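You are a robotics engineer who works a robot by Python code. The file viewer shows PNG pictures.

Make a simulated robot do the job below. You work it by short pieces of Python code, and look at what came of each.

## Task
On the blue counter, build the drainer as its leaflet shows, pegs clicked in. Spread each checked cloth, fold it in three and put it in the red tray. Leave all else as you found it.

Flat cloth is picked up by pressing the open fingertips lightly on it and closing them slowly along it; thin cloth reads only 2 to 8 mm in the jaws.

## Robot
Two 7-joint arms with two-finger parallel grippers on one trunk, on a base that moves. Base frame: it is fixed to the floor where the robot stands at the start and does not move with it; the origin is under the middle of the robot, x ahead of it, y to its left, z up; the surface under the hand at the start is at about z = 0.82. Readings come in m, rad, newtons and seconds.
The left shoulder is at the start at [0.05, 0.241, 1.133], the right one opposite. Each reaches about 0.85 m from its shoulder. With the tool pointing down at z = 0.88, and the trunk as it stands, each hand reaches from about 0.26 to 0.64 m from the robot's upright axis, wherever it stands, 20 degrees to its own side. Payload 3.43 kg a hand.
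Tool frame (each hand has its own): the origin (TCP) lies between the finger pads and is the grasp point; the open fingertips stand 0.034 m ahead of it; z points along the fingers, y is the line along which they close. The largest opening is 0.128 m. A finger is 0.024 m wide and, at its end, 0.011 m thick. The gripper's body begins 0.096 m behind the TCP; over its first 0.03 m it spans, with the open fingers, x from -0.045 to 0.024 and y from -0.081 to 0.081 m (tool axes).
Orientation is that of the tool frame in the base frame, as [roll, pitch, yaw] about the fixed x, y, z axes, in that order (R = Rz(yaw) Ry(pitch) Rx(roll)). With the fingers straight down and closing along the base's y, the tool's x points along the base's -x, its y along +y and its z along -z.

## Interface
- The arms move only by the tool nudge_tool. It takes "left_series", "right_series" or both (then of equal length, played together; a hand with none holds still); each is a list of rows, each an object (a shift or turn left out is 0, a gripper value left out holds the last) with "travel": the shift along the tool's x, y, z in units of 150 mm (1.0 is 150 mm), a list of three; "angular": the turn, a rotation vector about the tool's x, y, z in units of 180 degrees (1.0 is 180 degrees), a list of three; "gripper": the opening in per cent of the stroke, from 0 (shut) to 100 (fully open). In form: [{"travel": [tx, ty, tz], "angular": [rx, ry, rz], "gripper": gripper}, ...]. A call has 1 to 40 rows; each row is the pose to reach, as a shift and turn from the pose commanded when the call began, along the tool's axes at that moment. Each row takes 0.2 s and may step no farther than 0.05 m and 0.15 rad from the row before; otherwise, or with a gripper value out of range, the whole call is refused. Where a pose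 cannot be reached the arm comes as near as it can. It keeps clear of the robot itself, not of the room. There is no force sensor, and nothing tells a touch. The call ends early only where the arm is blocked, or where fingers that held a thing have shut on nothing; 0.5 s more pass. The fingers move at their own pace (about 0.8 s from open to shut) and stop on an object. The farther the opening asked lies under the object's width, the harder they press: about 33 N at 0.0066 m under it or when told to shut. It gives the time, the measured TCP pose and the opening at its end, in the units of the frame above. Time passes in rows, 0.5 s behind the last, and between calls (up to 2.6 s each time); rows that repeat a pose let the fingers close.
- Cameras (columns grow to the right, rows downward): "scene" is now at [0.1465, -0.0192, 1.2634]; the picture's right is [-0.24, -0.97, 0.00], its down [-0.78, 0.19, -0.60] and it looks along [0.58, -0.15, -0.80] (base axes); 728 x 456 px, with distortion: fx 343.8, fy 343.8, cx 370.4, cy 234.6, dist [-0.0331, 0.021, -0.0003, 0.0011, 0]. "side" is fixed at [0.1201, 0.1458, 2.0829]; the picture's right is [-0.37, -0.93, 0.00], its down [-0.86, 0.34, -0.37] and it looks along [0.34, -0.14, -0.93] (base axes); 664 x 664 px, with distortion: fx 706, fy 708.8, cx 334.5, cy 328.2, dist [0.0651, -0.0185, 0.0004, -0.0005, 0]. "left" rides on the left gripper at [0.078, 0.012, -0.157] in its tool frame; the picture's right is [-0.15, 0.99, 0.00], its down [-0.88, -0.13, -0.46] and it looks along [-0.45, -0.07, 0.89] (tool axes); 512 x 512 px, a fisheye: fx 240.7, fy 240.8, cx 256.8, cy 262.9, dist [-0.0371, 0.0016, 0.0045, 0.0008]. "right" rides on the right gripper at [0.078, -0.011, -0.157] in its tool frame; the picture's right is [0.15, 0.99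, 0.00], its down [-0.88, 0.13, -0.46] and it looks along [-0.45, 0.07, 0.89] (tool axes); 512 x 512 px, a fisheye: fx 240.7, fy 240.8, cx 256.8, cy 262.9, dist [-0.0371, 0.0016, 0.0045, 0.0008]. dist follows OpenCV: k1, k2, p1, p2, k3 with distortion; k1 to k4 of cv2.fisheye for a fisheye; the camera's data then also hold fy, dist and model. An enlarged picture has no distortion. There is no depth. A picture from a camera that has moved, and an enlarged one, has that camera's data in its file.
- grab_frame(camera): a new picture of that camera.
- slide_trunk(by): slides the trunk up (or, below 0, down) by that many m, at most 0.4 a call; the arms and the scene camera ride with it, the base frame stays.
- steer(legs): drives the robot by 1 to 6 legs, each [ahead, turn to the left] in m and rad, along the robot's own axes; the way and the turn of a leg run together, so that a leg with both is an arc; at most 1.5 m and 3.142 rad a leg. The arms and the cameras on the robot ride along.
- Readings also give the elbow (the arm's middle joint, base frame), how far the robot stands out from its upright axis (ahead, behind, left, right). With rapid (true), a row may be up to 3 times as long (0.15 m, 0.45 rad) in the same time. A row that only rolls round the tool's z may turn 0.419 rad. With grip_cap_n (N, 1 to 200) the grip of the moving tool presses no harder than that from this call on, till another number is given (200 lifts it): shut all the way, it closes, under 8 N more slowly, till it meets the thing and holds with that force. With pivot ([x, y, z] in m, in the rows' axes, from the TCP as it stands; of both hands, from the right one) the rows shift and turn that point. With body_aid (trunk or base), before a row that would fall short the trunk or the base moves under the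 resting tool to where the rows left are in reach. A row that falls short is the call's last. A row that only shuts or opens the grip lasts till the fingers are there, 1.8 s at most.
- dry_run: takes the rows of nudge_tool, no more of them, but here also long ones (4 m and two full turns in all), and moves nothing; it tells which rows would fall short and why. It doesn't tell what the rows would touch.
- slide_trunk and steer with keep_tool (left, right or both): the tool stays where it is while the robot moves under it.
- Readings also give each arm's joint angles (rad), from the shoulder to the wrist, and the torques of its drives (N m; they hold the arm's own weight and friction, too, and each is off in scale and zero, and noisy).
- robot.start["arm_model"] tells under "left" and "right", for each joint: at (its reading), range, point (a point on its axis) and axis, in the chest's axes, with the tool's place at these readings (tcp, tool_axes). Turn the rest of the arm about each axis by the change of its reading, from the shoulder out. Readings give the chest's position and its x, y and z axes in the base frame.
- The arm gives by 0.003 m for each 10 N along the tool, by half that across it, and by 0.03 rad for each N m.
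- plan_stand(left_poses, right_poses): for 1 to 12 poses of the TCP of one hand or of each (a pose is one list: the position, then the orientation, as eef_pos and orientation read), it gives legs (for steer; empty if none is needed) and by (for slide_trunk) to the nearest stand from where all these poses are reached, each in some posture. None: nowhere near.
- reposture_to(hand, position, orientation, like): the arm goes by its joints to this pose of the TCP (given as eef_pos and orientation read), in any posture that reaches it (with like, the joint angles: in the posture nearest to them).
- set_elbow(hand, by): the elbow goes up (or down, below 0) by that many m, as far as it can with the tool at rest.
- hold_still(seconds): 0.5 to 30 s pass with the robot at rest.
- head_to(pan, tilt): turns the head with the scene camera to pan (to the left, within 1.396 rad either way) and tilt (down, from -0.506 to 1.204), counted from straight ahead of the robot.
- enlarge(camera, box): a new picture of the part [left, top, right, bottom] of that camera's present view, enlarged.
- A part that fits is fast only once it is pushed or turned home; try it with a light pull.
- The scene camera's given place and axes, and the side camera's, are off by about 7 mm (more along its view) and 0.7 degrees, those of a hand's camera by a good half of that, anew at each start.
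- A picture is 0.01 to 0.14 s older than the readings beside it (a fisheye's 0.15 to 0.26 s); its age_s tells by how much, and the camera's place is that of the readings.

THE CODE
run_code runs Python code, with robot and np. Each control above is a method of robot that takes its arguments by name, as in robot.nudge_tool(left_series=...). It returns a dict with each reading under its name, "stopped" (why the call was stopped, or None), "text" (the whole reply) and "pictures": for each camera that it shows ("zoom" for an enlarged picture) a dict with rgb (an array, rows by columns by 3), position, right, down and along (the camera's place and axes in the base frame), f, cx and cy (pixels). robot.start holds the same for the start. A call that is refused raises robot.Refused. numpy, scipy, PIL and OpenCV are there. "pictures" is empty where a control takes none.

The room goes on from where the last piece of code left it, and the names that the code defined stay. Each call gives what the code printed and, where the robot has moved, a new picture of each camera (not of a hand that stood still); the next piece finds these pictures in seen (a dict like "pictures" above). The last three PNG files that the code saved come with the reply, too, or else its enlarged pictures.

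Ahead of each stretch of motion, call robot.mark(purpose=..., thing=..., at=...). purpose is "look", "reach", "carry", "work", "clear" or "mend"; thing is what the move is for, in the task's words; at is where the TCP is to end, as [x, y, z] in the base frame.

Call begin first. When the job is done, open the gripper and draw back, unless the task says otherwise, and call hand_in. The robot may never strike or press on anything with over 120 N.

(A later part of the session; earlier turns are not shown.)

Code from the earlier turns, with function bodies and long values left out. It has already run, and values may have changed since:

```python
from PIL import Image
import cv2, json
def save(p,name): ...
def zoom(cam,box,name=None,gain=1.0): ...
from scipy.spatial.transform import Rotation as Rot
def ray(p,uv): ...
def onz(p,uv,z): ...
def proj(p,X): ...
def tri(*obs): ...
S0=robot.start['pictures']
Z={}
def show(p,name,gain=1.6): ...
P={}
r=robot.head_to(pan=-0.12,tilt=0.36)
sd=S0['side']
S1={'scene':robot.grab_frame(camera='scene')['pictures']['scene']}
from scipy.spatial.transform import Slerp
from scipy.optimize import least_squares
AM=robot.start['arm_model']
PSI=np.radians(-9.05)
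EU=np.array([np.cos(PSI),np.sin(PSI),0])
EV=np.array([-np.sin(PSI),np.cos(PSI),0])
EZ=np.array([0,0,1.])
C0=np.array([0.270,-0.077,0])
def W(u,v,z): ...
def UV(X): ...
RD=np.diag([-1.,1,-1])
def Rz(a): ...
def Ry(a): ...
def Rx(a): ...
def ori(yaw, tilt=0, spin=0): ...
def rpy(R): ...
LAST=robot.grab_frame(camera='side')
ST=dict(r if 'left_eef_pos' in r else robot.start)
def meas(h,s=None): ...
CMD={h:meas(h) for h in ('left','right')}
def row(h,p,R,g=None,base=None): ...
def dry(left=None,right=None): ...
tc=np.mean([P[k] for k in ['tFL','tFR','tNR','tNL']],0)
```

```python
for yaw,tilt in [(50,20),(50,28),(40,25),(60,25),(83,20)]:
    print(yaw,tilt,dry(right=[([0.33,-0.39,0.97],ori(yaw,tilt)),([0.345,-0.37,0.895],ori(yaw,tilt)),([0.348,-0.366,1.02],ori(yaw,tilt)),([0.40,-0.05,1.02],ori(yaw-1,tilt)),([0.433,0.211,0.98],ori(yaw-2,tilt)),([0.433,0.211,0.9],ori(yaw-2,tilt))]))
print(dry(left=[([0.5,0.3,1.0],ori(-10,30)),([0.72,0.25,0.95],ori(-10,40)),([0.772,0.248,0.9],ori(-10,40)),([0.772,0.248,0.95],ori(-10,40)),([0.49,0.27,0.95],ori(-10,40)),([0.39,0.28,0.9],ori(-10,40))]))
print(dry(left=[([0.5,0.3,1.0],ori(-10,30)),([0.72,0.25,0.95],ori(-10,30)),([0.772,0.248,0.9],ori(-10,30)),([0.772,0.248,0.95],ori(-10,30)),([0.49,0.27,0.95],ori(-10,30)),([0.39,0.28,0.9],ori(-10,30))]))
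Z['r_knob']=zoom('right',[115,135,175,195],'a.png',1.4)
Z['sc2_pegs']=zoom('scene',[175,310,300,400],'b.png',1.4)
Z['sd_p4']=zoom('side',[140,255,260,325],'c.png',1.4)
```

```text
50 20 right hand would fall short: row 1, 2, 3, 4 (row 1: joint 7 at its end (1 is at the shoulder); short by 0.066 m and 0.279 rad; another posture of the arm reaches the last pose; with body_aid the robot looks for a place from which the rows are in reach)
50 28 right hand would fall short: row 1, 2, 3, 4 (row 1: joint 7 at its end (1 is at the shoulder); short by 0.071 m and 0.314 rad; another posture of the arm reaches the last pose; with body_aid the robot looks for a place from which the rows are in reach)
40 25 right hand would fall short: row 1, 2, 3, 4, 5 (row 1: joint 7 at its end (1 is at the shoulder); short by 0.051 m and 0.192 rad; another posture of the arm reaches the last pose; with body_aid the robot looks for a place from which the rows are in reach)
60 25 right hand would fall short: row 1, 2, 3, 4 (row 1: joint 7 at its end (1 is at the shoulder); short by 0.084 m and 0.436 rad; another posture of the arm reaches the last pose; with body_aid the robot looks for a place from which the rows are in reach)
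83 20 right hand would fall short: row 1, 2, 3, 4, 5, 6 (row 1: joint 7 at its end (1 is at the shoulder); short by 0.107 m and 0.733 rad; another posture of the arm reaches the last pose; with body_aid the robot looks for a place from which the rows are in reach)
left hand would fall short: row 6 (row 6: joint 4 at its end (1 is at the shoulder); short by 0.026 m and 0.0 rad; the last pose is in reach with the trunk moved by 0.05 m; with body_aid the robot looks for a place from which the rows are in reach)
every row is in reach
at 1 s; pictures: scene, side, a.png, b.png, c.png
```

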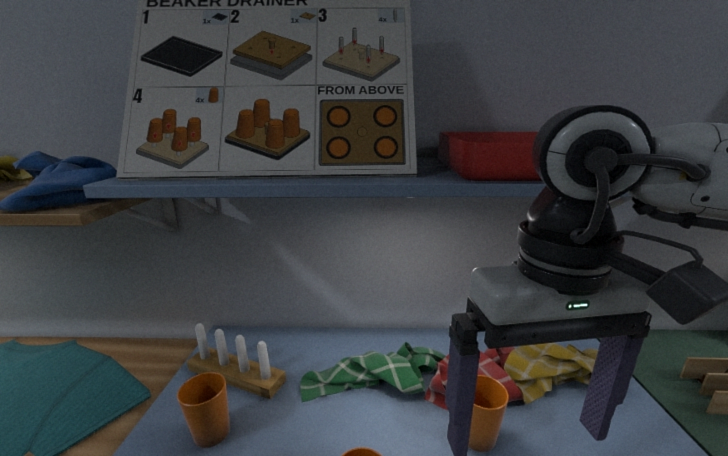

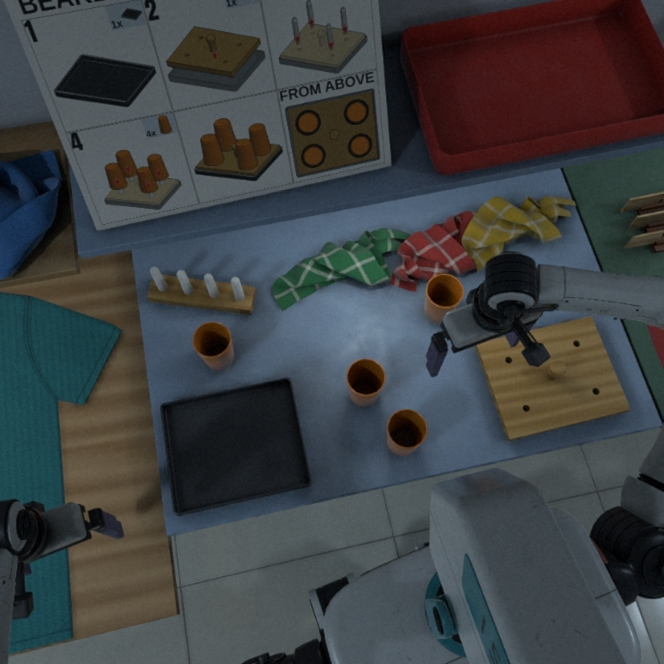

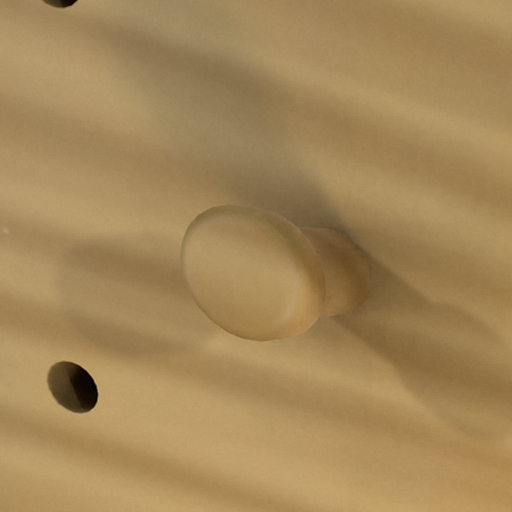

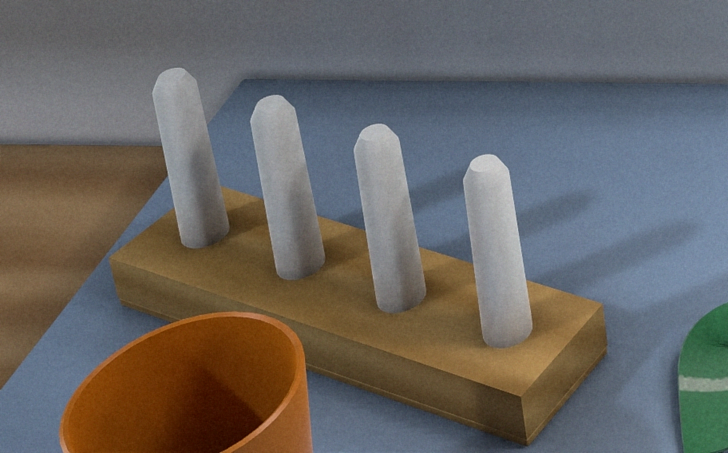

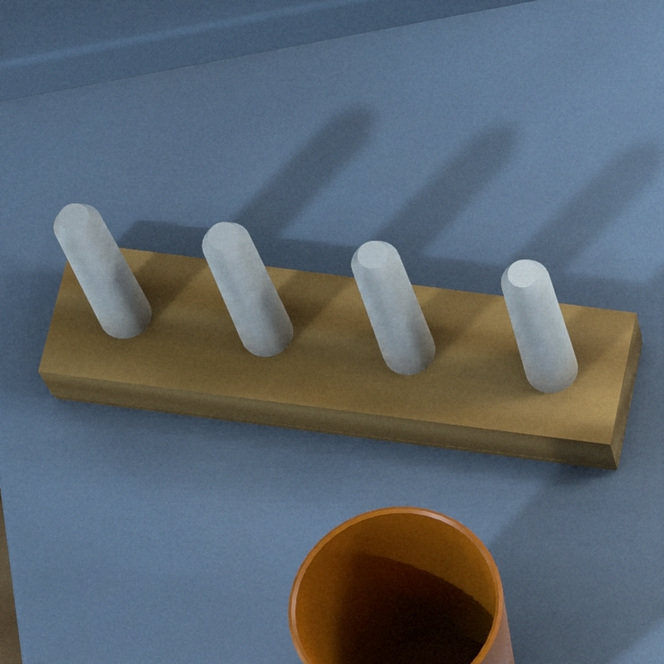

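```python
from scipy.ndimage import gaussian_filter1d
def ang(Ra,Rb): return np.linalg.norm(Rot.from_matrix(Ra.T@Rb).as_rotvec())
def wp(p=None,R=None,g=None,v=0.042,n=0,w=0.13): return dict(p=None if p is None else np.array(p,float),R=R,g=g,v=v,n=n,w=w)
def plan(paths,sig=0.55):
    # paths: hand -> list of waypoints (equal length); gives hand -> list of (p,R,g), one per row
    hs=list(paths);K=len(paths[hs[0]]);assert all(len(paths[h])==K for h in hs)
    Ps={h:[CMD[h][0]] for h in hs};Rs={h:[CMD[h][1]] for h in hs};T=[0.]
    for k in range(K):
        d=1e-3
        for h in hs:
            w=paths[h][k];p=Ps[h][-1] if w['p'] is None else w['p'];R=Rs[h][-1] if w['R'] is None else w['R']
            d=max(d,np.linalg.norm(p-Ps[h][-1])/w['v'],ang(Rs[h][-1],R)/w['w'],w['n'])
            Ps[h].append(p);Rs[h].append(R)
        T.append(T[-1]+d)
    T=np.array(T);pad=1.6*sig;N=int(np.ceil(T[-1]+2*pad-1e-6));sc=N/(T[-1]+2*pad)
    tt=np.linspace(-pad-3,T[-1]+pad+3,int((T[-1]+2*pad+6)*20)+1);tc=np.clip(tt,0,T[-1]);tr=np.arange(1,N+1)/sc-pad
    out={}
    for h in hs:
        Pd=np.stack([np.interp(tc,T,np.array(Ps[h])[:,i]) for i in range(3)],1)
        Q=Slerp(T,Rot.from_matrix(np.array(Rs[h])))(tc).as_quat()
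        for i in range(1,len(Q)):
            if Q[i]@Q[i-1]<0: Q[i]=-Q[i]
        if sig>0:
            Pd=gaussian_filter1d(Pd,sig*20,axis=0,mode='nearest');Q=gaussian_filter1d(Q,sig*20,axis=0,mode='nearest')
        rows=[]
        for j,t in enumerate(tr):
            p=np.array([np.interp(t,tt,Pd[:,i]) for i in range(3)]);q=np.array([np.interp(t,tt,Q[:,i]) for i in range(4)])
            g=None
            for k in range(K):
                if paths[h][k]['g'] is not None and (k==0 or t>T[k]): g=paths[h][k]['g']
            R=Rot.from_quat(q).as_matrix()
            if j==N-1: p,R=Ps[h][-1],Rs[h][-1]
            rows.append((p,R,g))
        out[h]=rows
    return out
def status(r):
    s='t %.1f stopped=%s'%(r['t'],r['stopped'])
    for h in ('left','right'):
        p,R=meas(h,r)
        s+='\n %s p=%s dp(mm)=%s dR(deg)=%s w=%.4f q=%s'%(h,p,np.round((p-CMD[h][0])*1e3,1),np.round(np.degrees(Rot.from_matrix(R@CMD[h][1].T).as_rotvec()),2),r[h+'_gripper_width'],np.array(r[h+'_joint angles']))
    return s
def send(rows,quiet=False,**kw):
    global ST
    hs=list(rows);N=len(rows[hs[0]])
    for i in range(0,N,40):
        a={h+'_series':[row(h,*x) for x in rows[h][i:i+40]] for h in hs}
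        r=robot.nudge_tool(**a,**kw);ST=r
        for h in hs:
            if r['stopped']: CMD[h]=meas(h,r)
            else: CMD[h]=rows[h][i:i+40][-1][:2]
        if r['stopped']: print(r['text']);break
    if not quiet: print(status(r))
    return r
def check(rows):
    kw={}
    for h,rs in rows.items():
        idx=np.unique(np.linspace(0,len(rs)-1,min(40,len(rs))).round().astype(int))
        kw[h]=[rs[i] for i in idx]
    return dry(**kw)
def go(left=None,right=None,sig=0.55,test=False,force=False,quiet=False,**kw):
    rows=plan({h:v for h,v in (('left',left),('right',right)) if v},sig)
    t=check(rows)
    if test: print(len(list(rows.values())[0]),'rows:',t);return rows
    if 'every row is in reach' not in t and not force: raise RuntimeError(t)
    return send(rows,quiet=quiet,**kw)
def grip(h,g,n=1,**kw): return send({h:[(*CMD[h],g)]*n},**kw)
def fk(h,q,chest=None):
    m=AM[h];R=np.eye(3);t=np.zeros(3);pts=[]
    for i in range(7):
        a=np.array(m['axis'][i]);a=a/np.linalg.norm(a);p=np.array(m['point'][i]);pts.append(R@p+t)
        Ri=Rot.from_rotvec(a*(q[i]-m['at'][i])).as_matrix()
        t=t+R@(p-Ri@p);R=R@Ri
    c=np.array(ST['chest position']) if chest is None else chest;A=np.array(ST['chest axes']).T
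    return A@(R@np.array(m['tcp'])+t)+c,A@R@np.array(m['tool_axes']).T,np.array(pts)@A.T+c
for yaw,tilt in [(83,20),(65,20),(83,25)]:
    print(yaw,tilt,dry(right=[([0.345,-0.39,0.97],ori(yaw,tilt,180)),([0.345,-0.37,0.895],ori(yaw,tilt,180)),([0.348,-0.366,1.02],ori(yaw,tilt,180)),([0.40,-0.05,1.02],ori(yaw-1,tilt,180)),([0.433,0.211,1.0],ori(yaw-2,tilt,180)),([0.433,0.211,0.89],ori(yaw-2,tilt,180))]))
```

```text
83 20 every row is in reach
65 20 every row is in reach
83 25 every row is in reach
at 1 s; pictures: scene, side
```

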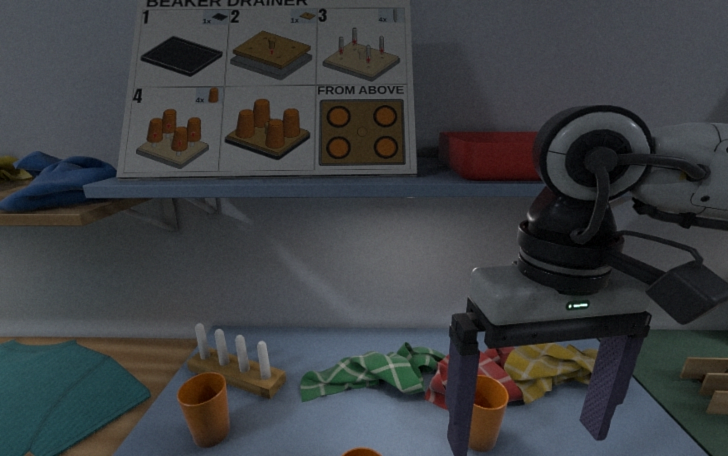

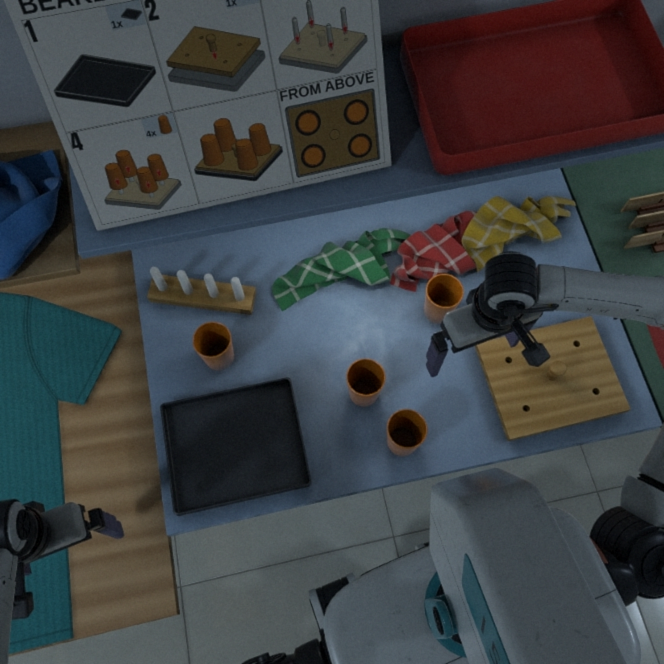

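```python
Rb=ori(75,20,180)
knob=np.array([0.348,-0.367,0.886])
robot.mark(purpose='look',thing='drainer tray',at=CMD['right'][0].tolist())
ST=robot.head_to(pan=0.25,tilt=0.88)
robot.mark(purpose='reach',thing='drainer board',at=knob.tolist())
r=go(right=[wp(knob-0.085*Rb[:,2],Rb,g=50)])
print(r['pictures'].keys())
V1=dict(r['pictures']);V1['st']=r
```

```text
t 6.4 stopped=None
 left p=[0.3479 0.4786 0.9856] dp(mm)=[-0.1  0.   0.1] dR(deg)=[0. 0. 0.] w=0.1281 q=[ 0.133  1.988 -0.169  1.885  1.958 -1.426  0.222]
 right p=[ 0.34   -0.3958  0.9655] dp(mm)=[-0.5 -0.7 -0.4] dR(deg)=[ 0.2  -0.14  0.14] w=0.0644 q=[ 1.965  1.691 -1.752  2.014 -1.232  1.578 -0.946]
dict_keys([])
at 6 s; pictures: scene, right, side
```

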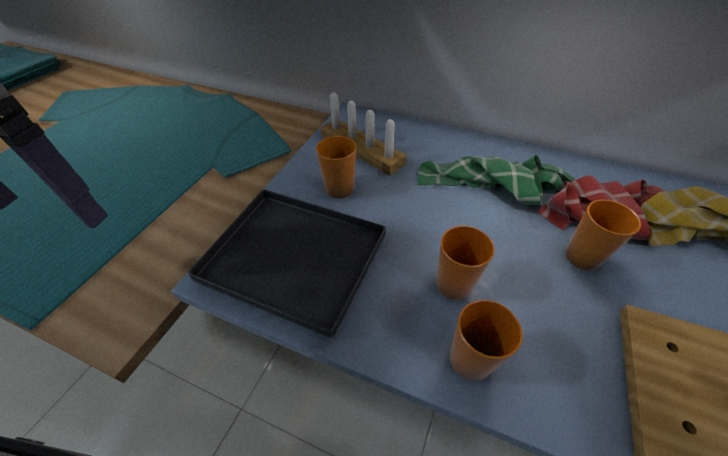

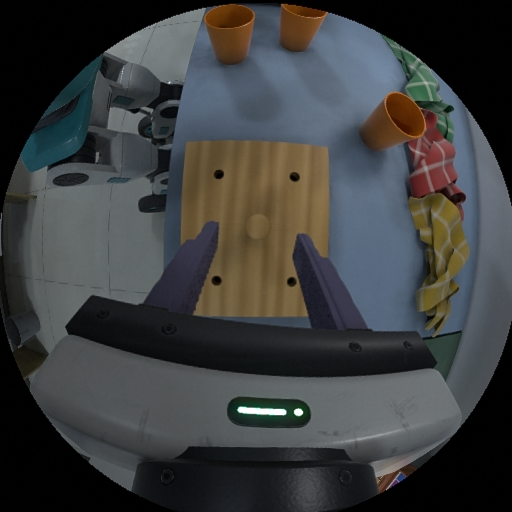

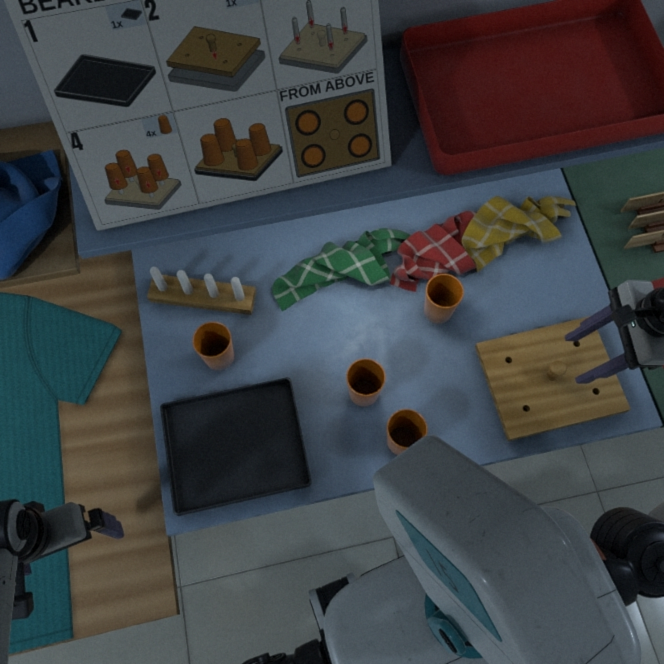

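```python
Z['r2_board']=zoom('right',[170,135,345,320],'a.png',1.4)
Z['sc3_tray']=zoom('scene',[165,175,405,345],'b.png',2.0)
Z['sc3_pegs']=zoom('scene',[300,85,430,205],'c.png',1.5)
Z['sc3_board']=zoom('scene',[600,290,728,456])
Z['sc3_cups']=zoom('scene',[420,190,660,390])
Z['r2_cups']=zoom('right',[195,0,435,160])
Z['sd3_cloth']=zoom('side',[260,170,590,330])
Z['sd3_cups']=zoom('side',[320,260,490,470])
```

```text
at 6 s; pictures: a.png, b.png, c.png
```

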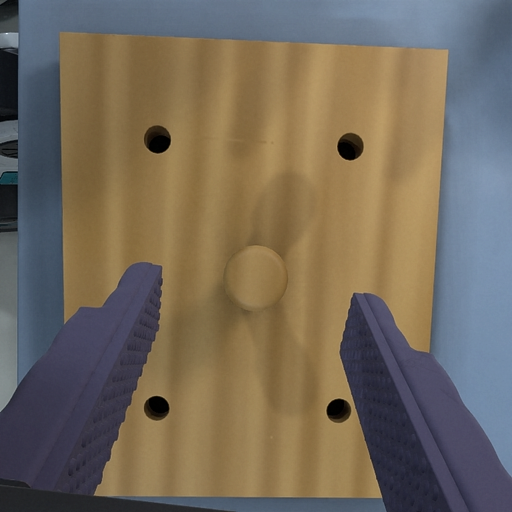

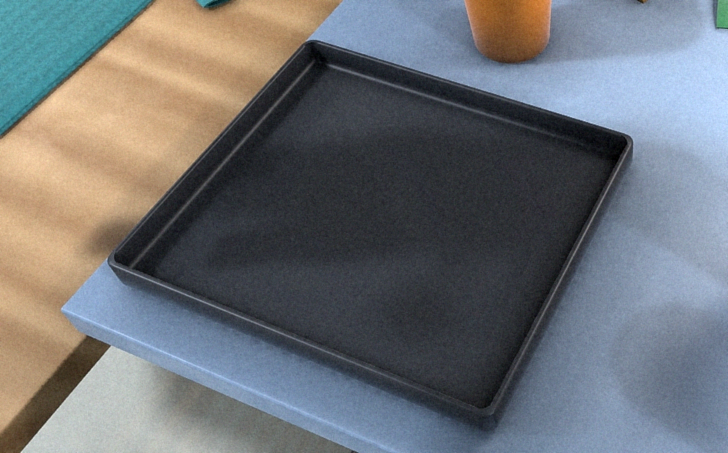

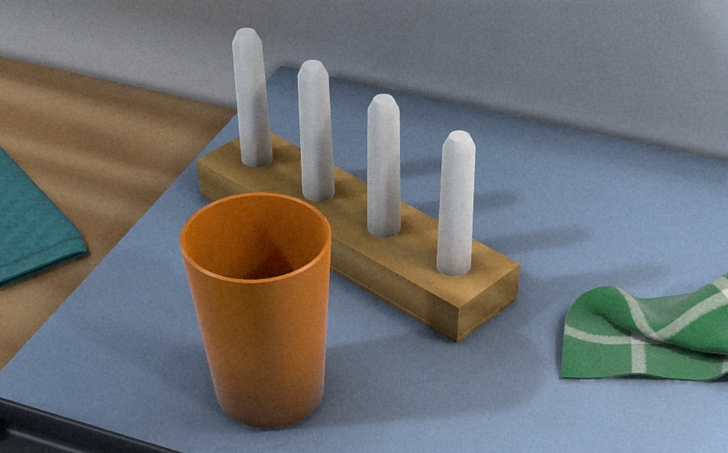

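```python
show(Z['sc3_board'],'a.png');show(Z['sc3_cups'],'b.png');show(Z['r2_cups'],'c.png')
```

```text
at 6 s; pictures: a.png, b.png, c.png
```

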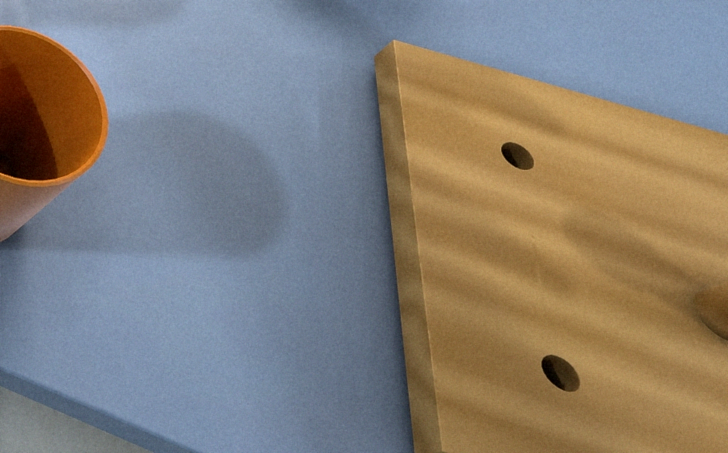

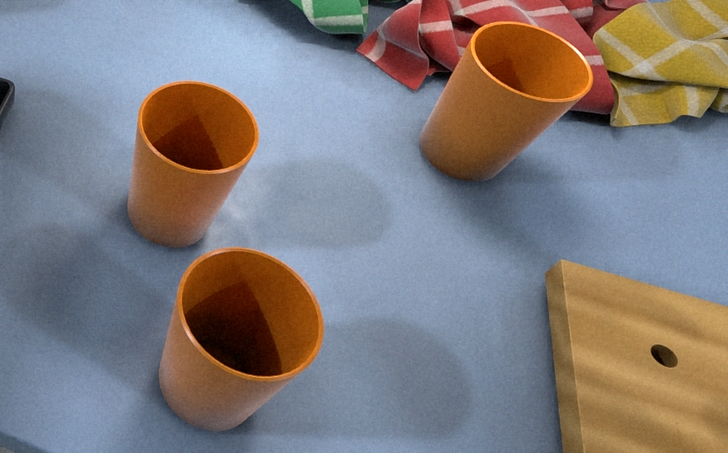

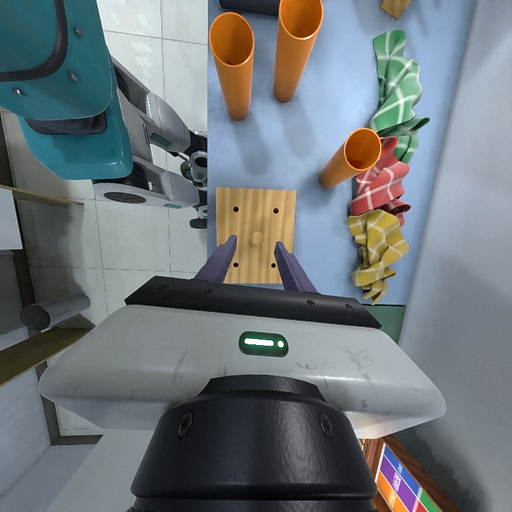

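```python
from scipy.ndimage import map_coordinates, gaussian_filter
def camof(k): return {'sc':'scene','sd':'side'}.get(k[:2]) or {'r':'right','l':'left'}[k[0]]
OFF={c:np.zeros(6) for c in ('scene','side','left','right')}
def fix(p,cam,off=None):
    o=OFF[cam] if off is None else off
    A=np.stack([p['right'],p['down'],p['along']],1).astype(float)
    U,_,Vt=np.linalg.svd(A);A=U@Vt
    B=A@Rot.from_rotvec(o[3:]).as_matrix()
    q=dict(p);q['position']=np.array(p['position'])+A@o[:3];q['right'],q['down'],q['along']=B.T
    return q
def F(k): return fix(Z[k],camof(k))
def hole(p,uv,rad):
    g=gaussian_filter(np.log(np.asarray(p['rgb'])[...,0].astype(float)+25),0.7);c=np.array(uv,float)
    for it in range(2):
        pts=[]
        for a in np.linspace(0,2*np.pi,48,endpoint=False):
            rr=np.arange(0.4*rad,1.7*rad,0.1);v=map_coordinates(g,[c[1]+rr*np.sin(a),c[0]+rr*np.cos(a)],order=1)
            bg=np.median(v[-max(5,len(v)//8):]);d=np.gradient(v)
            idx=np.where(v<bg-0.25)[0]
            if len(idx)==0: continue
            j=idx[-1];lo=max(0,j-15);j=lo+np.argmax(d[lo:j+15])
            pts.append([c[0]+rr[j]*np.cos(a),c[1]+rr[j]*np.sin(a)])
        e=cv2.fitEllipse(np.array(pts,np.float32));c=np.array(e[0])
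    return tuple(np.round(c,2)),np.round(e[1],1)
OBS=[]
def add(name,k,uv,s=1.0): OBS.append((name,k,tuple(uv),s))
for k,d,rad in [('sc_board',{'hFL':(206,169),'hFR':(400,148),'hNL':(268,297),'hNR':(484,271)},11),
 ('sd_board2',{'hFL':(163,276),'hFR':(414,215),'hNL':(228,455),'hNR':(484,391)},13),
 ('r_board',{'hNR':(235,250),'hNL':(409,304),'hFR':(241,379),'hFL':(394,421)},9),
 ('r2_board',{'hNL':(157,139),'hFL':(350,146),'hNR':(157,408),'hFR':(338,410)},13),
 ('sc3_board',{'hFL':(517,156),'hNL':(560,373)},17)]:
    for n,uv in d.items():
        c,ax=hole(Z[k],uv,rad);add(n,k,c,0.4);print(k,n,c,ax)
for k,d in {'sc_board':{'bFL':(113,123),'bFR':(429,92),'bNR':(610,333),'bNL':(219,383)},
 'sd_board2':{'bFR':(469,113),'bNR':(611,458),'bNL':(167,571)},
 'r_board':{'bFL':(438,480),'bFR':(189,416),'bNR':(161,152),'bNL':(480,256)},
 'r2_board':{'bNL':(60,32),'bFL':(448,49)},'sc3_board':{'bFL':(394,40)},
 'sc_pegs':{'p1':(189,78),'p2':(265,90),'p3':(342,103),'p4':(422,116),'rkNR':(484,258),'rkFR':(522,207),'rkNL':(198,204),'rkNRb':(494,285)},
 'sd_p4':{'p1':(73,215),'p2':(222,235),'p3':(371,254),'p4':(523,274),'rkNR':(611,445),'rkFR':(637,313),'rkNL':(39,371),'rkNRb':(616,470)},
 'sc2_pegs':{'p1':(173,74),'p2':(271,102),'p3':(375,131),'p4':(486,162),'rkNR':(522,395),'rkFR':(603,305),'rkNL':(110,256),'rkNRb':(527,445)},
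 'sc3_pegs':{'p1':(246,31),'p2':(313,64),'p3':(383,99),'p4':(459,136),'rkNR':(458,308),'rkFR':(520,264),'rkNL':(196,160),'rkNRb':(457,342)},
 'sc2_leaf':{'leafL':(103,297),'leafR':(669,292)}}.items():
    for n,uv in d.items(): add(n,k,uv,1.2)
Z['sd0']=S0['side'];add('leafL','sd0',(96,230));add('leafR','sd0',(391,165))
for k,d in {'sc_tray':{'tFL':(207,104),'tFR':(548,78),'tNR':(509,347),'tNL':(67,388)},'sd_tray':{'tFL':(58,187),'tFR':(518,95),'tNR':(594,472),'tNL':(108,578)},
 'l_tray':{'tFL':(451,341),'tFR':(217,339),'tNR':(121,159),'tNL':(420,155)},'sc3_tray':{'tFL':(308,42),'tFR':(631,138),'tNR':(489,414),'tNL':(109,261)}}.items():
    for n,uv in d.items(): add(n,k,uv,2.0)
def pin(p,X):
    if p.get('model'): return proj(p,X)[0]
    d=X-p['position'];zz=d@p['along'];return np.array([p['cx']+p['f']*(d@p['right'])/zz,p['cy']+p['f']*(d@p['down'])/zz])
EXTRA=[]
def BA(verbose=True):
    names=sorted({o[0] for o in OBS});cams=list(OFF);keys=sorted({o[1] for o in OBS})
    for n in names:
        if n not in P: P[n]=tri(*[(F(k),uv) for m,k,uv,s in OBS if m==n])[0]
    def res(x):
        off={c:x[6*i:6*i+6] for i,c in enumerate(cams)};X={n:x[24+3*i:27+3*i] for i,n in enumerate(names)}
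        C={k:fix(Z[k],camof(k),off[camof(k)]) for k in keys};out=[]
        for n,k,uv,s in OBS:
            dep=np.linalg.norm(X[n]-C[k]['position'])
            se=np.hypot(s,(0.0004 if camof(k) in('left','right') else 0.0002)*Z[k]['f']/dep)
            out+=list((pin(C[k],X[n])-uv)/se)
        for c in cams:
            a,b=(0.005,0.008) if c in('scene','side') else (0.003,0.005)
            out+=list(off[c][:3]/a)+list(off[c][3:]/b)
        for f in EXTRA: out+=list(f(X,off))
        return np.array(out)
    x0=np.concatenate([OFF[c] for c in cams]+[P[n] for n in names])
    s=least_squares(res,x0,loss='soft_l1',f_scale=2,x_scale=0.001)
    for i,c in enumerate(cams): OFF[c]=s.x[6*i:6*i+6]
    for i,n in enumerate(names): P[n]=s.x[24+3*i:27+3*i]
    sdv=np.sqrt(np.diag(np.linalg.inv(s.jac.T@s.jac)))
    for i,c in enumerate(cams): print(c,np.round(OFF[c][:3]*1e3,1),np.round(np.degrees(OFF[c][3:]),2),'+-',np.round(sdv[6*i:6*i+3]*1e3,1),np.round(np.degrees(sdv[6*i+3:6*i+6]),2))
    e=res(s.x)[:2*len(OBS)].reshape(-1,2);print('rms',np.sqrt((e**2).mean()))
    for o,ee in zip(OBS,e):
        if np.linalg.norm(ee)>2.5: print('  big',o,ee)
    if verbose:
        for i,n in enumerate(names):
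            if verbose is True or n in verbose: print(n,P[n],np.round(sdv[24+3*i:27+3*i]*1e3,1))
def level(ns,s=0.0003):
    def f(X,off):
        z=np.array([X[n][2] for n in ns]);return (z-z.mean())/s
    return f
EXTRA+= [level(['hFL','hFR','hNL','hNR','bFL','bFR','bNL','bNR']),level(['p1','p2','p3','p4']),level(['tFL','tFR','tNL','tNR']),level(['rkNR','rkFR','rkNL'])]
BA()
```

```text
sc_board hFL (np.float64(205.57), np.float64(168.63)) [14.1 21. ]
sc_board hFR (np.float64(399.94), np.float64(147.69)) [12.8 22.3]
sc_board hNL (np.float64(267.53), np.float64(297.07)) [17.6 24. ]
sc_board hNR (np.float64(483.87), np.float64(270.89)) [15.4 26. ]
sd_board2 hFL (np.float64(162.56), np.float64(275.55)) [23.1 26. ]
sd_board2 hFR (np.float64(413.9), np.float64(214.93)) [22.3 26.2]
sd_board2 hNL (np.float64(227.37), np.float64(455.06)) [24. 27.]
sd_board2 hNR (np.float64(484.47), np.float64(390.8)) [23.4 27.2]
r_board hNR (np.float64(234.27), np.float64(250.43)) [15.5 22.2]
r_board hNL (np.float64(408.58), np.float64(304.08)) [15.2 18.7]
r_board hFR (np.float64(240.48), np.float64(379.08)) [12.8 17.3]
r_board hFL (np.float64(394.04), np.float64(420.94)) [12.5 14.5]
r2_board hNL (np.float64(156.78), np.float64(138.85)) [26.2 27.4]
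r2_board hFL (np.float64(350.07), np.float64(145.97)) [25.1 27. ]
r2_board hNR (np.float64(156.04), np.float64(407.79)) [23.9 24.7]
r2_board hFR (np.float64(338.43), np.float64(409.98)) [22.2 26.8]
sc3_board hFL (np.float64(517.52), np.float64(155.66)) [20.6 37.1]
sc3_board hNL (np.float64(560.41), np.float64(372.83)) [25.6 46. ]
scene [7.2 3.9 7.1] [0.64 0.26 0.55] +- [0.6 0.9 0.5] [0.08 0.08 0.03]
side [ 1.9 -0.9  0.3] [-0.05 -0.08 -0.11] +- [2.9 3.5 2.1] [0.16 0.13 0.07]
left [-3.4  0.5  3.7] [0.21 0.13 0.05] +- [2.6 2.  2.6] [0.25 0.25 0.23]
right [ 2.5 -0.1  2. ] [-0.   -0.52 -0.47] +- [1.2 1.2 1.2] [0.21 0.17 0.15]
rms 0.7520278994411284
  big ('hNR', 'r2_board', (np.float64(156.04), np.float64(407.79)), 0.4) [2.8305 0.8663]
  big ('hFR', 'r2_board', (np.float64(338.43), np.float64(409.98)), 0.4) [ 2.8832 -0.77  ]
  big ('tNL', 'l_tray', (420, 155), 2.0) [-1.5216  2.6975]
bFL [ 0.4544 -0.27    0.8459] [0.7 0.6 1.1]
bFR [ 0.4254 -0.4932  0.846 ] [0.8 0.9 1.1]
bNL [ 0.2702 -0.2459  0.8461] [0.5 0.4 1.1]
bNR [ 0.2421 -0.4697  0.846 ] [0.6 0.8 1.1]
hFL [ 0.4032 -0.3105  0.8459] [0.5 0.4 1. ]
hFR [ 0.3865 -0.4414  0.846 ] [0.6 0.6 1.1]
hNL [ 0.3098 -0.2985  0.8462] [0.4 0.3 1. ]
hNR [ 0.2932 -0.4294  0.8462] [0.5 0.5 1.1]
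leafL [0.6915 0.273  1.2246] [2.4 1.3 1.2]
leafR [ 0.6427 -0.1456  1.2243] [2.4 1.1 1.3]
p1 [0.7799 0.2431 0.9188] [2.2 1.  1.6]
p2 [0.7552 0.1992 0.9188] [2.1 0.9 1.5]
p3 [0.7308 0.1555 0.9187] [2.  0.8 1.5]
p4 [0.706  0.1113 0.9188] [1.9 0.7 1.5]
rkFR [0.7152 0.0775 0.8426] [2.1 0.7 1.9]
rkNL [0.7697 0.2767 0.8426] [2.4 1.2 1.9]
rkNR [0.6718 0.1017 0.8426] [1.9 0.7 1.9]
rkNRb [0.672  0.1023 0.8201] [2.  0.7 2. ]
tFL [0.5559 0.3117 0.841 ] [1.9 1.4 2.1]
tFR [0.5183 0.0783 0.841 ] [1.7 0.9 2.1]
tNL [0.3627 0.342  0.8408] [1.3 1.5 2.1]
tNR [0.3258 0.1087 0.8409] [1.1 0.9 2.1]
at 6 s; pictures: none, as the robot has not moved
```

```python
def cyl_z(p,uv,xy):
    o,d=ray(p,uv);t=((np.array(xy)-o[:2])@d[:2])/(d[:2]@d[:2]);X=o+t*d;return X[2],np.linalg.norm(X[:2]-xy)
bc=np.mean([P[k] for k in ['hFL','hFR','hNL','hNR']],0)
print(bc,tri((F('sc_board'),(371,175)),(F('sd_board2'),(347,304)),(F('r_board'),(295,343)),(F('r2_board'),(256,277))))
print('board bottom',cyl_z(F('sc3_board'),(375,58),P['bFL'][:2]),cyl_z(F('sc_board'),(209,396),P['bNL'][:2]))
print('board',np.linalg.norm(P['bFL']-P['bFR']),np.linalg.norm(P['bFL']-P['bNL']),np.linalg.norm(P['hFL']-P['hFR']),np.linalg.norm(P['hFL']-P['hNL']))
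d=P['hFL']+P['hNL']-P['hFR']-P['hNR'];byaw=np.degrees(np.arctan2(d[1],d[0]))-90
d=P['tFL']+P['tNL']-P['tFR']-P['tNR'];tyaw=np.degrees(np.arctan2(d[1],d[0]))-90;print(byaw,tyaw)
tc=np.mean([P[k] for k in ['tFL','tFR','tNR','tNL']],0);print(tc)
def top(p,c,yaw,size,z,res=0.0004):
    # plan view at height z: up = heading yaw, left = its left
    n=int(size[0]/res);m=int(size[1]/res);eu=Rz(yaw)[:,0];ev=Rz(yaw)[:,1]
    a=(n/2-np.arange(n))*res;b=(m/2-np.arange(m))*res
    X=np.array([c[0],c[1],z])+a[:,None,None]*eu+b[None,:,None]*ev
    uv=proj2(p,X.reshape(-1,3)).reshape(n,m,2).astype(np.float32)
    return cv2.remap(np.asarray(p['rgb']).astype(np.uint8),uv[...,0],uv[...,1],cv2.INTER_CUBIC)
def proj2(p,X):
    if p.get('model')=='fisheye': return proj(p,X)
    X=np.atleast_2d(X)-p['position'];zz=X@p['along'];x=X@p['right']/zz;y=X@p['down']/zz
    if p.get('model')=='radial':
        k1,k2,p1,p2,k3=p['dist'];r2=x*x+y*y;s=1+k1*r2+k2*r2**2+k3*r2**3
        x,y=x*s+2*p1*x*y+p2*(r2+2*x*x),y*s+p1*(r2+2*y*y)+2*p2*x*y
    return np.stack([p['cx']+p['f']*x,p['cy']+p.get('fy',p['f'])*y],1)
def sv(a,name,gain=1.0): Image.fromarray(np.clip(np.asarray(a).astype(float)*gain,0,255).astype(np.uint8)).save(name)
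sv(top(F('sd_tray'),tc,tyaw,(0.24,0.28),0.841),'a.png',2.2);sv(top(F('sc3_tray'),tc,tyaw,(0.24,0.28),0.841),'b.png',2.2)
```

```text
[ 0.3482 -0.3699  0.8461] (array([ 0.3481, -0.3697,  0.8885]), [0.0002, 0.0008, 0.0011, 0.0002])
board bottom (np.float64(0.8274401056816982), np.float64(0.0007649672502522017)) (np.float64(0.8293588874342497), np.float64(0.00018131415840266833))
board 0.22507797094187276 0.18581129558760742 0.1319171818303804 0.09421657962350222
-7.2354254700351675 -9.055396850218813
[0.4407 0.2102 0.8409]
at 6 s; pictures: a.png, b.png
```

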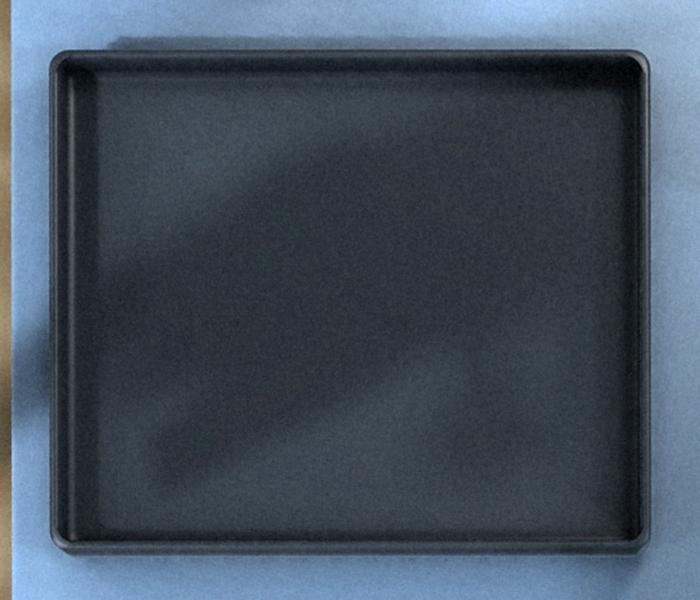

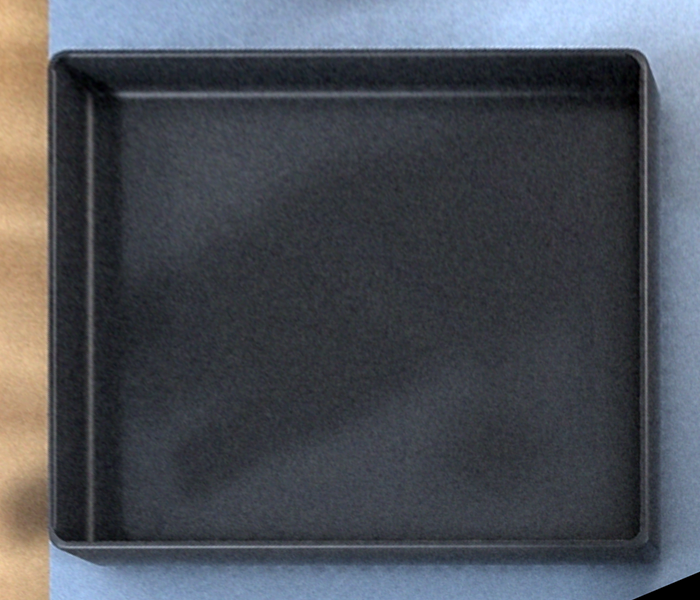

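```python
Rb=ori(75,20,180)
pg=np.array([0.3482,-0.3698,0.885])-0.004*Rb[:,2]
robot.mark(purpose='reach',thing='drainer board',at=pg.tolist())
go(right=[wp(pg,Rb,v=0.03)])
grip('right',0,grip_cap_n=40)
Z['r3_board']=zoom('right',[130,110,385,330],'a.png',1.4)
```

```text
t 7.7 stopped=None
 left p=[0.3481 0.4787 0.9855] dp(mm)=[0.1 0.1 0. ] dR(deg)=[0. 0. 0.] w=0.1281 q=[ 0.133  1.988 -0.169  1.885  1.958 -1.426  0.222]
 right p=[ 0.3478 -0.3707  0.8885] dp(mm)=[-0.   0.4 -0.3] dR(deg)=[ 0.02  0.08 -0.14] w=0.0644 q=[ 1.808  1.653 -1.874  2.065 -1.339  1.307 -0.935]
t 8.7 stopped=None
 left p=[0.348  0.4786 0.9855] dp(mm)=[0. 0. 0.] dR(deg)=[0. 0. 0.] w=0.1281 q=[ 0.133  1.988 -0.169  1.885  1.958 -1.426  0.222]
 right p=[ 0.3479 -0.3709  0.8885] dp(mm)=[ 0.1  0.2 -0.3] dR(deg)=[ 0.13  0.05 -0.08] w=0.0272 q=[ 1.808  1.655 -1.874  2.065 -1.339  1.307 -0.935]
at 9 s; pictures: scene, right, side, a.png
```

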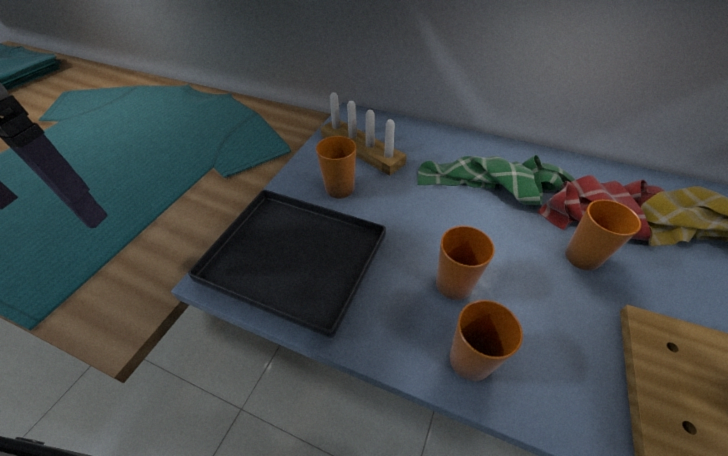

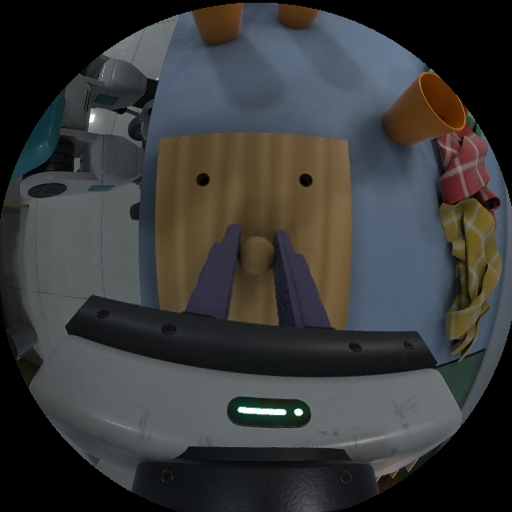

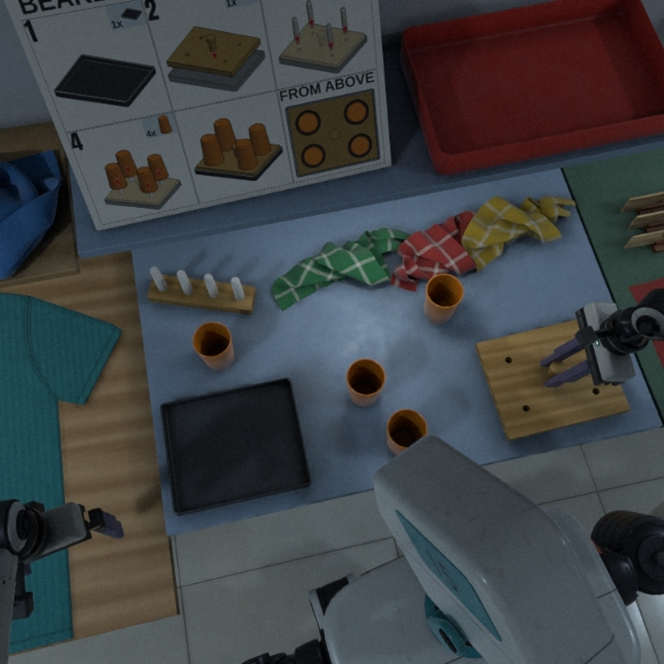

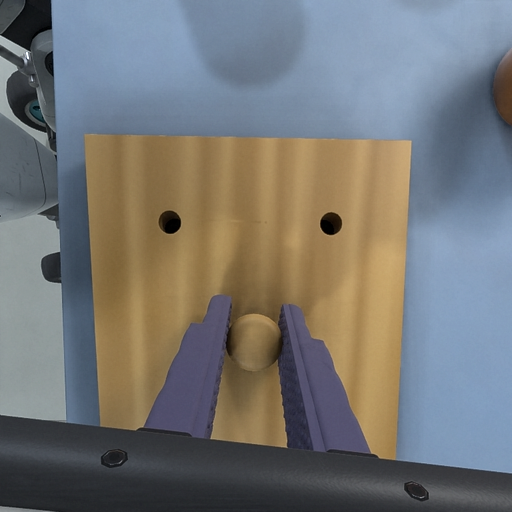

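```python
Rb2=Rz(tyaw-byaw)@Rb
off_b=Rz(tyaw-byaw)@(pg-bc)
pt=np.array([tc[0],tc[1],bc[2]+0.003])+off_b
print(pt)
robot.mark(purpose='carry',thing='drainer board',at=pt.tolist())
go(right=[wp(pg+[0,0,0.03],v=0.02),wp(pg+[0.005,0.02,0.135],v=0.035),wp(pt+[0,-0.03,0.13],Rb2,v=0.04),wp(pt+[0,0,0.09],v=0.03),wp(pt+[0,0,0.035],v=0.025)],sig=0.8)
Z['r4_board']=zoom('right',[130,110,385,330],'a.png',1.6)
Z['sc4_tray']=zoom('scene',[165,150,425,345],'b.png',1.8)
Z['sd4_tray']=zoom('side',[145,360,330,530],'c.png',1.8)
```

```text
[0.4403 0.209  0.8918]
t 14.2 stopped=None
 left p=[0.3483 0.4787 0.9852] dp(mm)=[ 0.3  0.1 -0.3] dR(deg)=[0. 0. 0.] w=0.1281 q=[ 0.133  1.988 -0.168  1.885  1.96  -1.426  0.222]
 right p=[0.4407 0.2094 0.9264] dp(mm)=[ 0.4  0.4 -0.4] dR(deg)=[-0.14 -0.05 -0.1 ] w=0.0272 q=[ 1.82  -0.225 -1.831  1.213 -1.267  1.026  0.11 ]
at 14 s; pictures: scene, right, side, a.png, b.png, c.png
```

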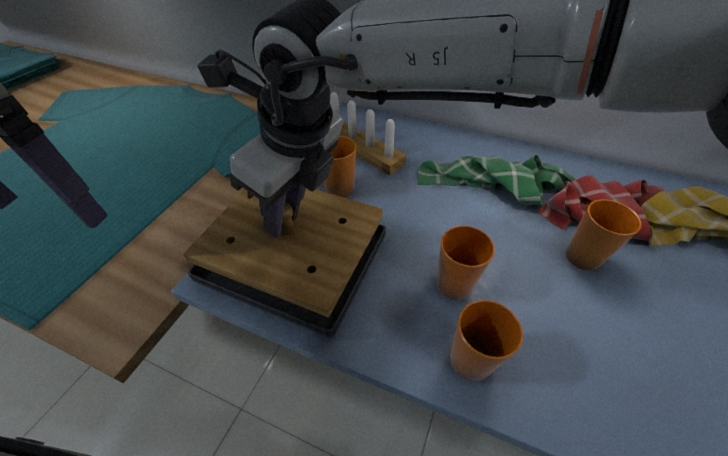

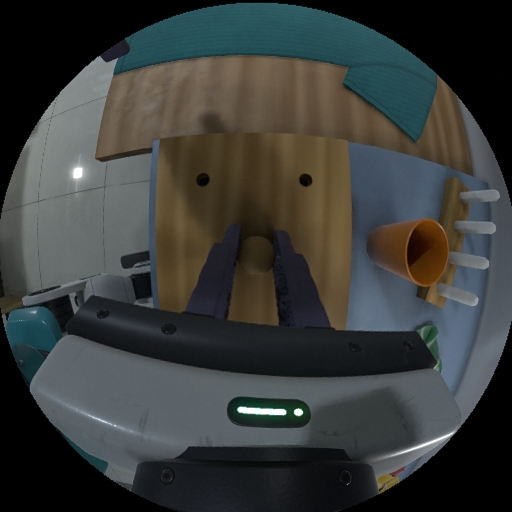

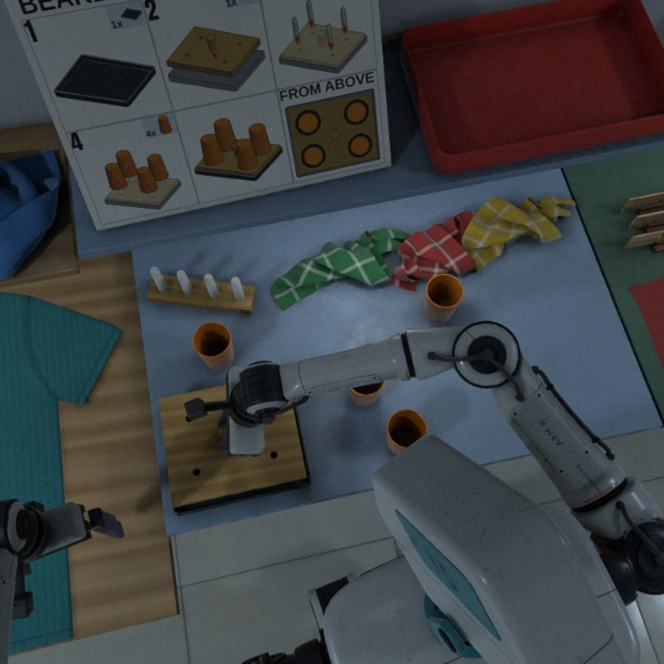

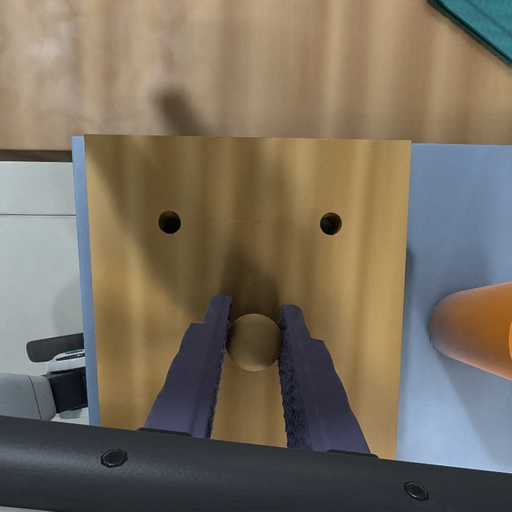

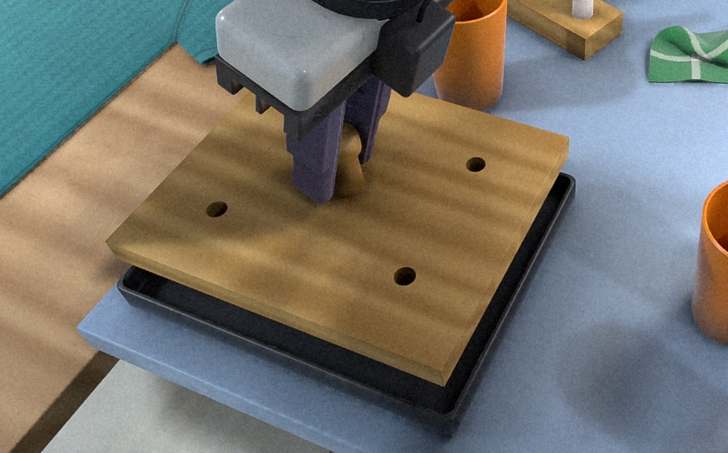

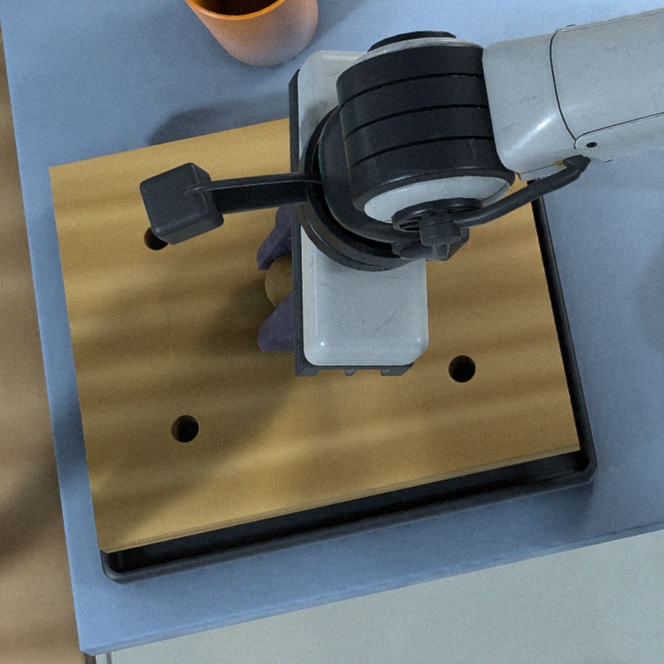

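```python
Z['r4_pegs']=zoom('right',[405,165,510,320],'a.png',1.3)
Tg=(np.array([0.3479,-0.3709,0.8885]),Rot.from_rotvec(np.radians([0.13,0.05,-0.08])).as_matrix()@Rb);T4=meas('right')
for k,d,rad in [('sc4_tray',{'HNL':(217,209),'HNR':(404,276),'HFR':(476,164)},10),('sd4_tray',{'HNL':(185,428),'HNR':(462,368)},13),('r4_board',{'HNL':(169,222),'HFL':(331,223)},11),('r3_board',{'hNL':(170,222),'hFL':(331,223)},11)]:
    for n,uv in d.items():
        c,ax=hole(Z[k],uv,rad);add(n,k,c,0.5);print(k,n,c,ax)
for k,d in {'sc4_tray':{'BNL':(106,243),'BNR':(443,373),'BFR':(569,137)},'sd4_tray':{'BFL':(49,168),'BNL':(103,545),'BNR':(579,444)},'r4_board':{'BNL':(84,134),'BFL':(412,141)},'r3_board':{'bNL':(85,134),'bFL':(411,141)}}.items():
    for n,uv in d.items(): add(n,k,uv,1.2)
def carried(x): return T4[0]+T4[1]@Tg[1].T@(x-Tg[0])
pairs=[('HNL','hNL'),('HNR','hNR'),('HFR','hFR'),('HFL','hFL'),('BNL','bNL'),('BNR','bNR'),('BFR','bFR'),('BFL','bFL')]
for a,b in pairs:
    P[a]=carried(P[b]);print(a,P[a])
    ob=[(F(k),uv) for m,k,uv,s in OBS if m==a]
    print('   ',[onz(p,uv,P[a][2])[:2]-P[a][:2] for p,uv in ob])
```

```text
sc4_tray HNL (np.float64(216.1), np.float64(208.95)) [14.2 22. ]
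sc4_tray HNR (np.float64(404.33), np.float64(275.68)) [17.5 22.1]
sc4_tray HFR (np.float64(475.2), np.float64(163.92)) [14.2 18.8]
sd4_tray HNL (np.float64(184.6), np.float64(428.31)) [25.3 27.8]
sd4_tray HNR (np.float64(461.59), np.float64(368.41)) [25.8 26.7]
r4_board HNL (np.float64(169.08), np.float64(221.8)) [21.7 23.3]
r4_board HFL (np.float64(330.48), np.float64(223.2)) [21.3 21.9]
r3_board hNL (np.float64(169.31), np.float64(221.53)) [21.6 22.6]
r3_board hFL (np.float64(330.71), np.float64(223.1)) [21.  22.2]
HNL [0.405  0.2828 0.8837]
    [array([ 0.0008, -0.0013]), array([ 0.0021, -0.0006]), array([-0.    ,  0.0023])]
HNR [0.3843 0.1525 0.8843]
    [array([ 0.0013, -0.001 ]), array([ 0.0021, -0.0007])]
HFR [0.4771 0.1375 0.8843]
    [array([ 0.0016, -0.0006])]
HFL [0.498  0.2678 0.8836]
    [array([0.0005, 0.0035])]
BNL [0.3671 0.3366 0.8832]
    [array([-0.0002, -0.0039]), array([ 0.0023, -0.0034]), array([-0.0005,  0.0017])]
BNR [0.3319 0.1139 0.8841]
    [array([ 0.0003, -0.0032]), array([ 0.001 , -0.0015])]
BFR [0.5143 0.0844 0.8846]
    [array([ 0.002 , -0.0012])]
BFL [0.5505 0.3066 0.8835]
    [array([ 0.0017, -0.0001]), array([0.0009, 0.0036])]
at 14 s; pictures: a.png
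```

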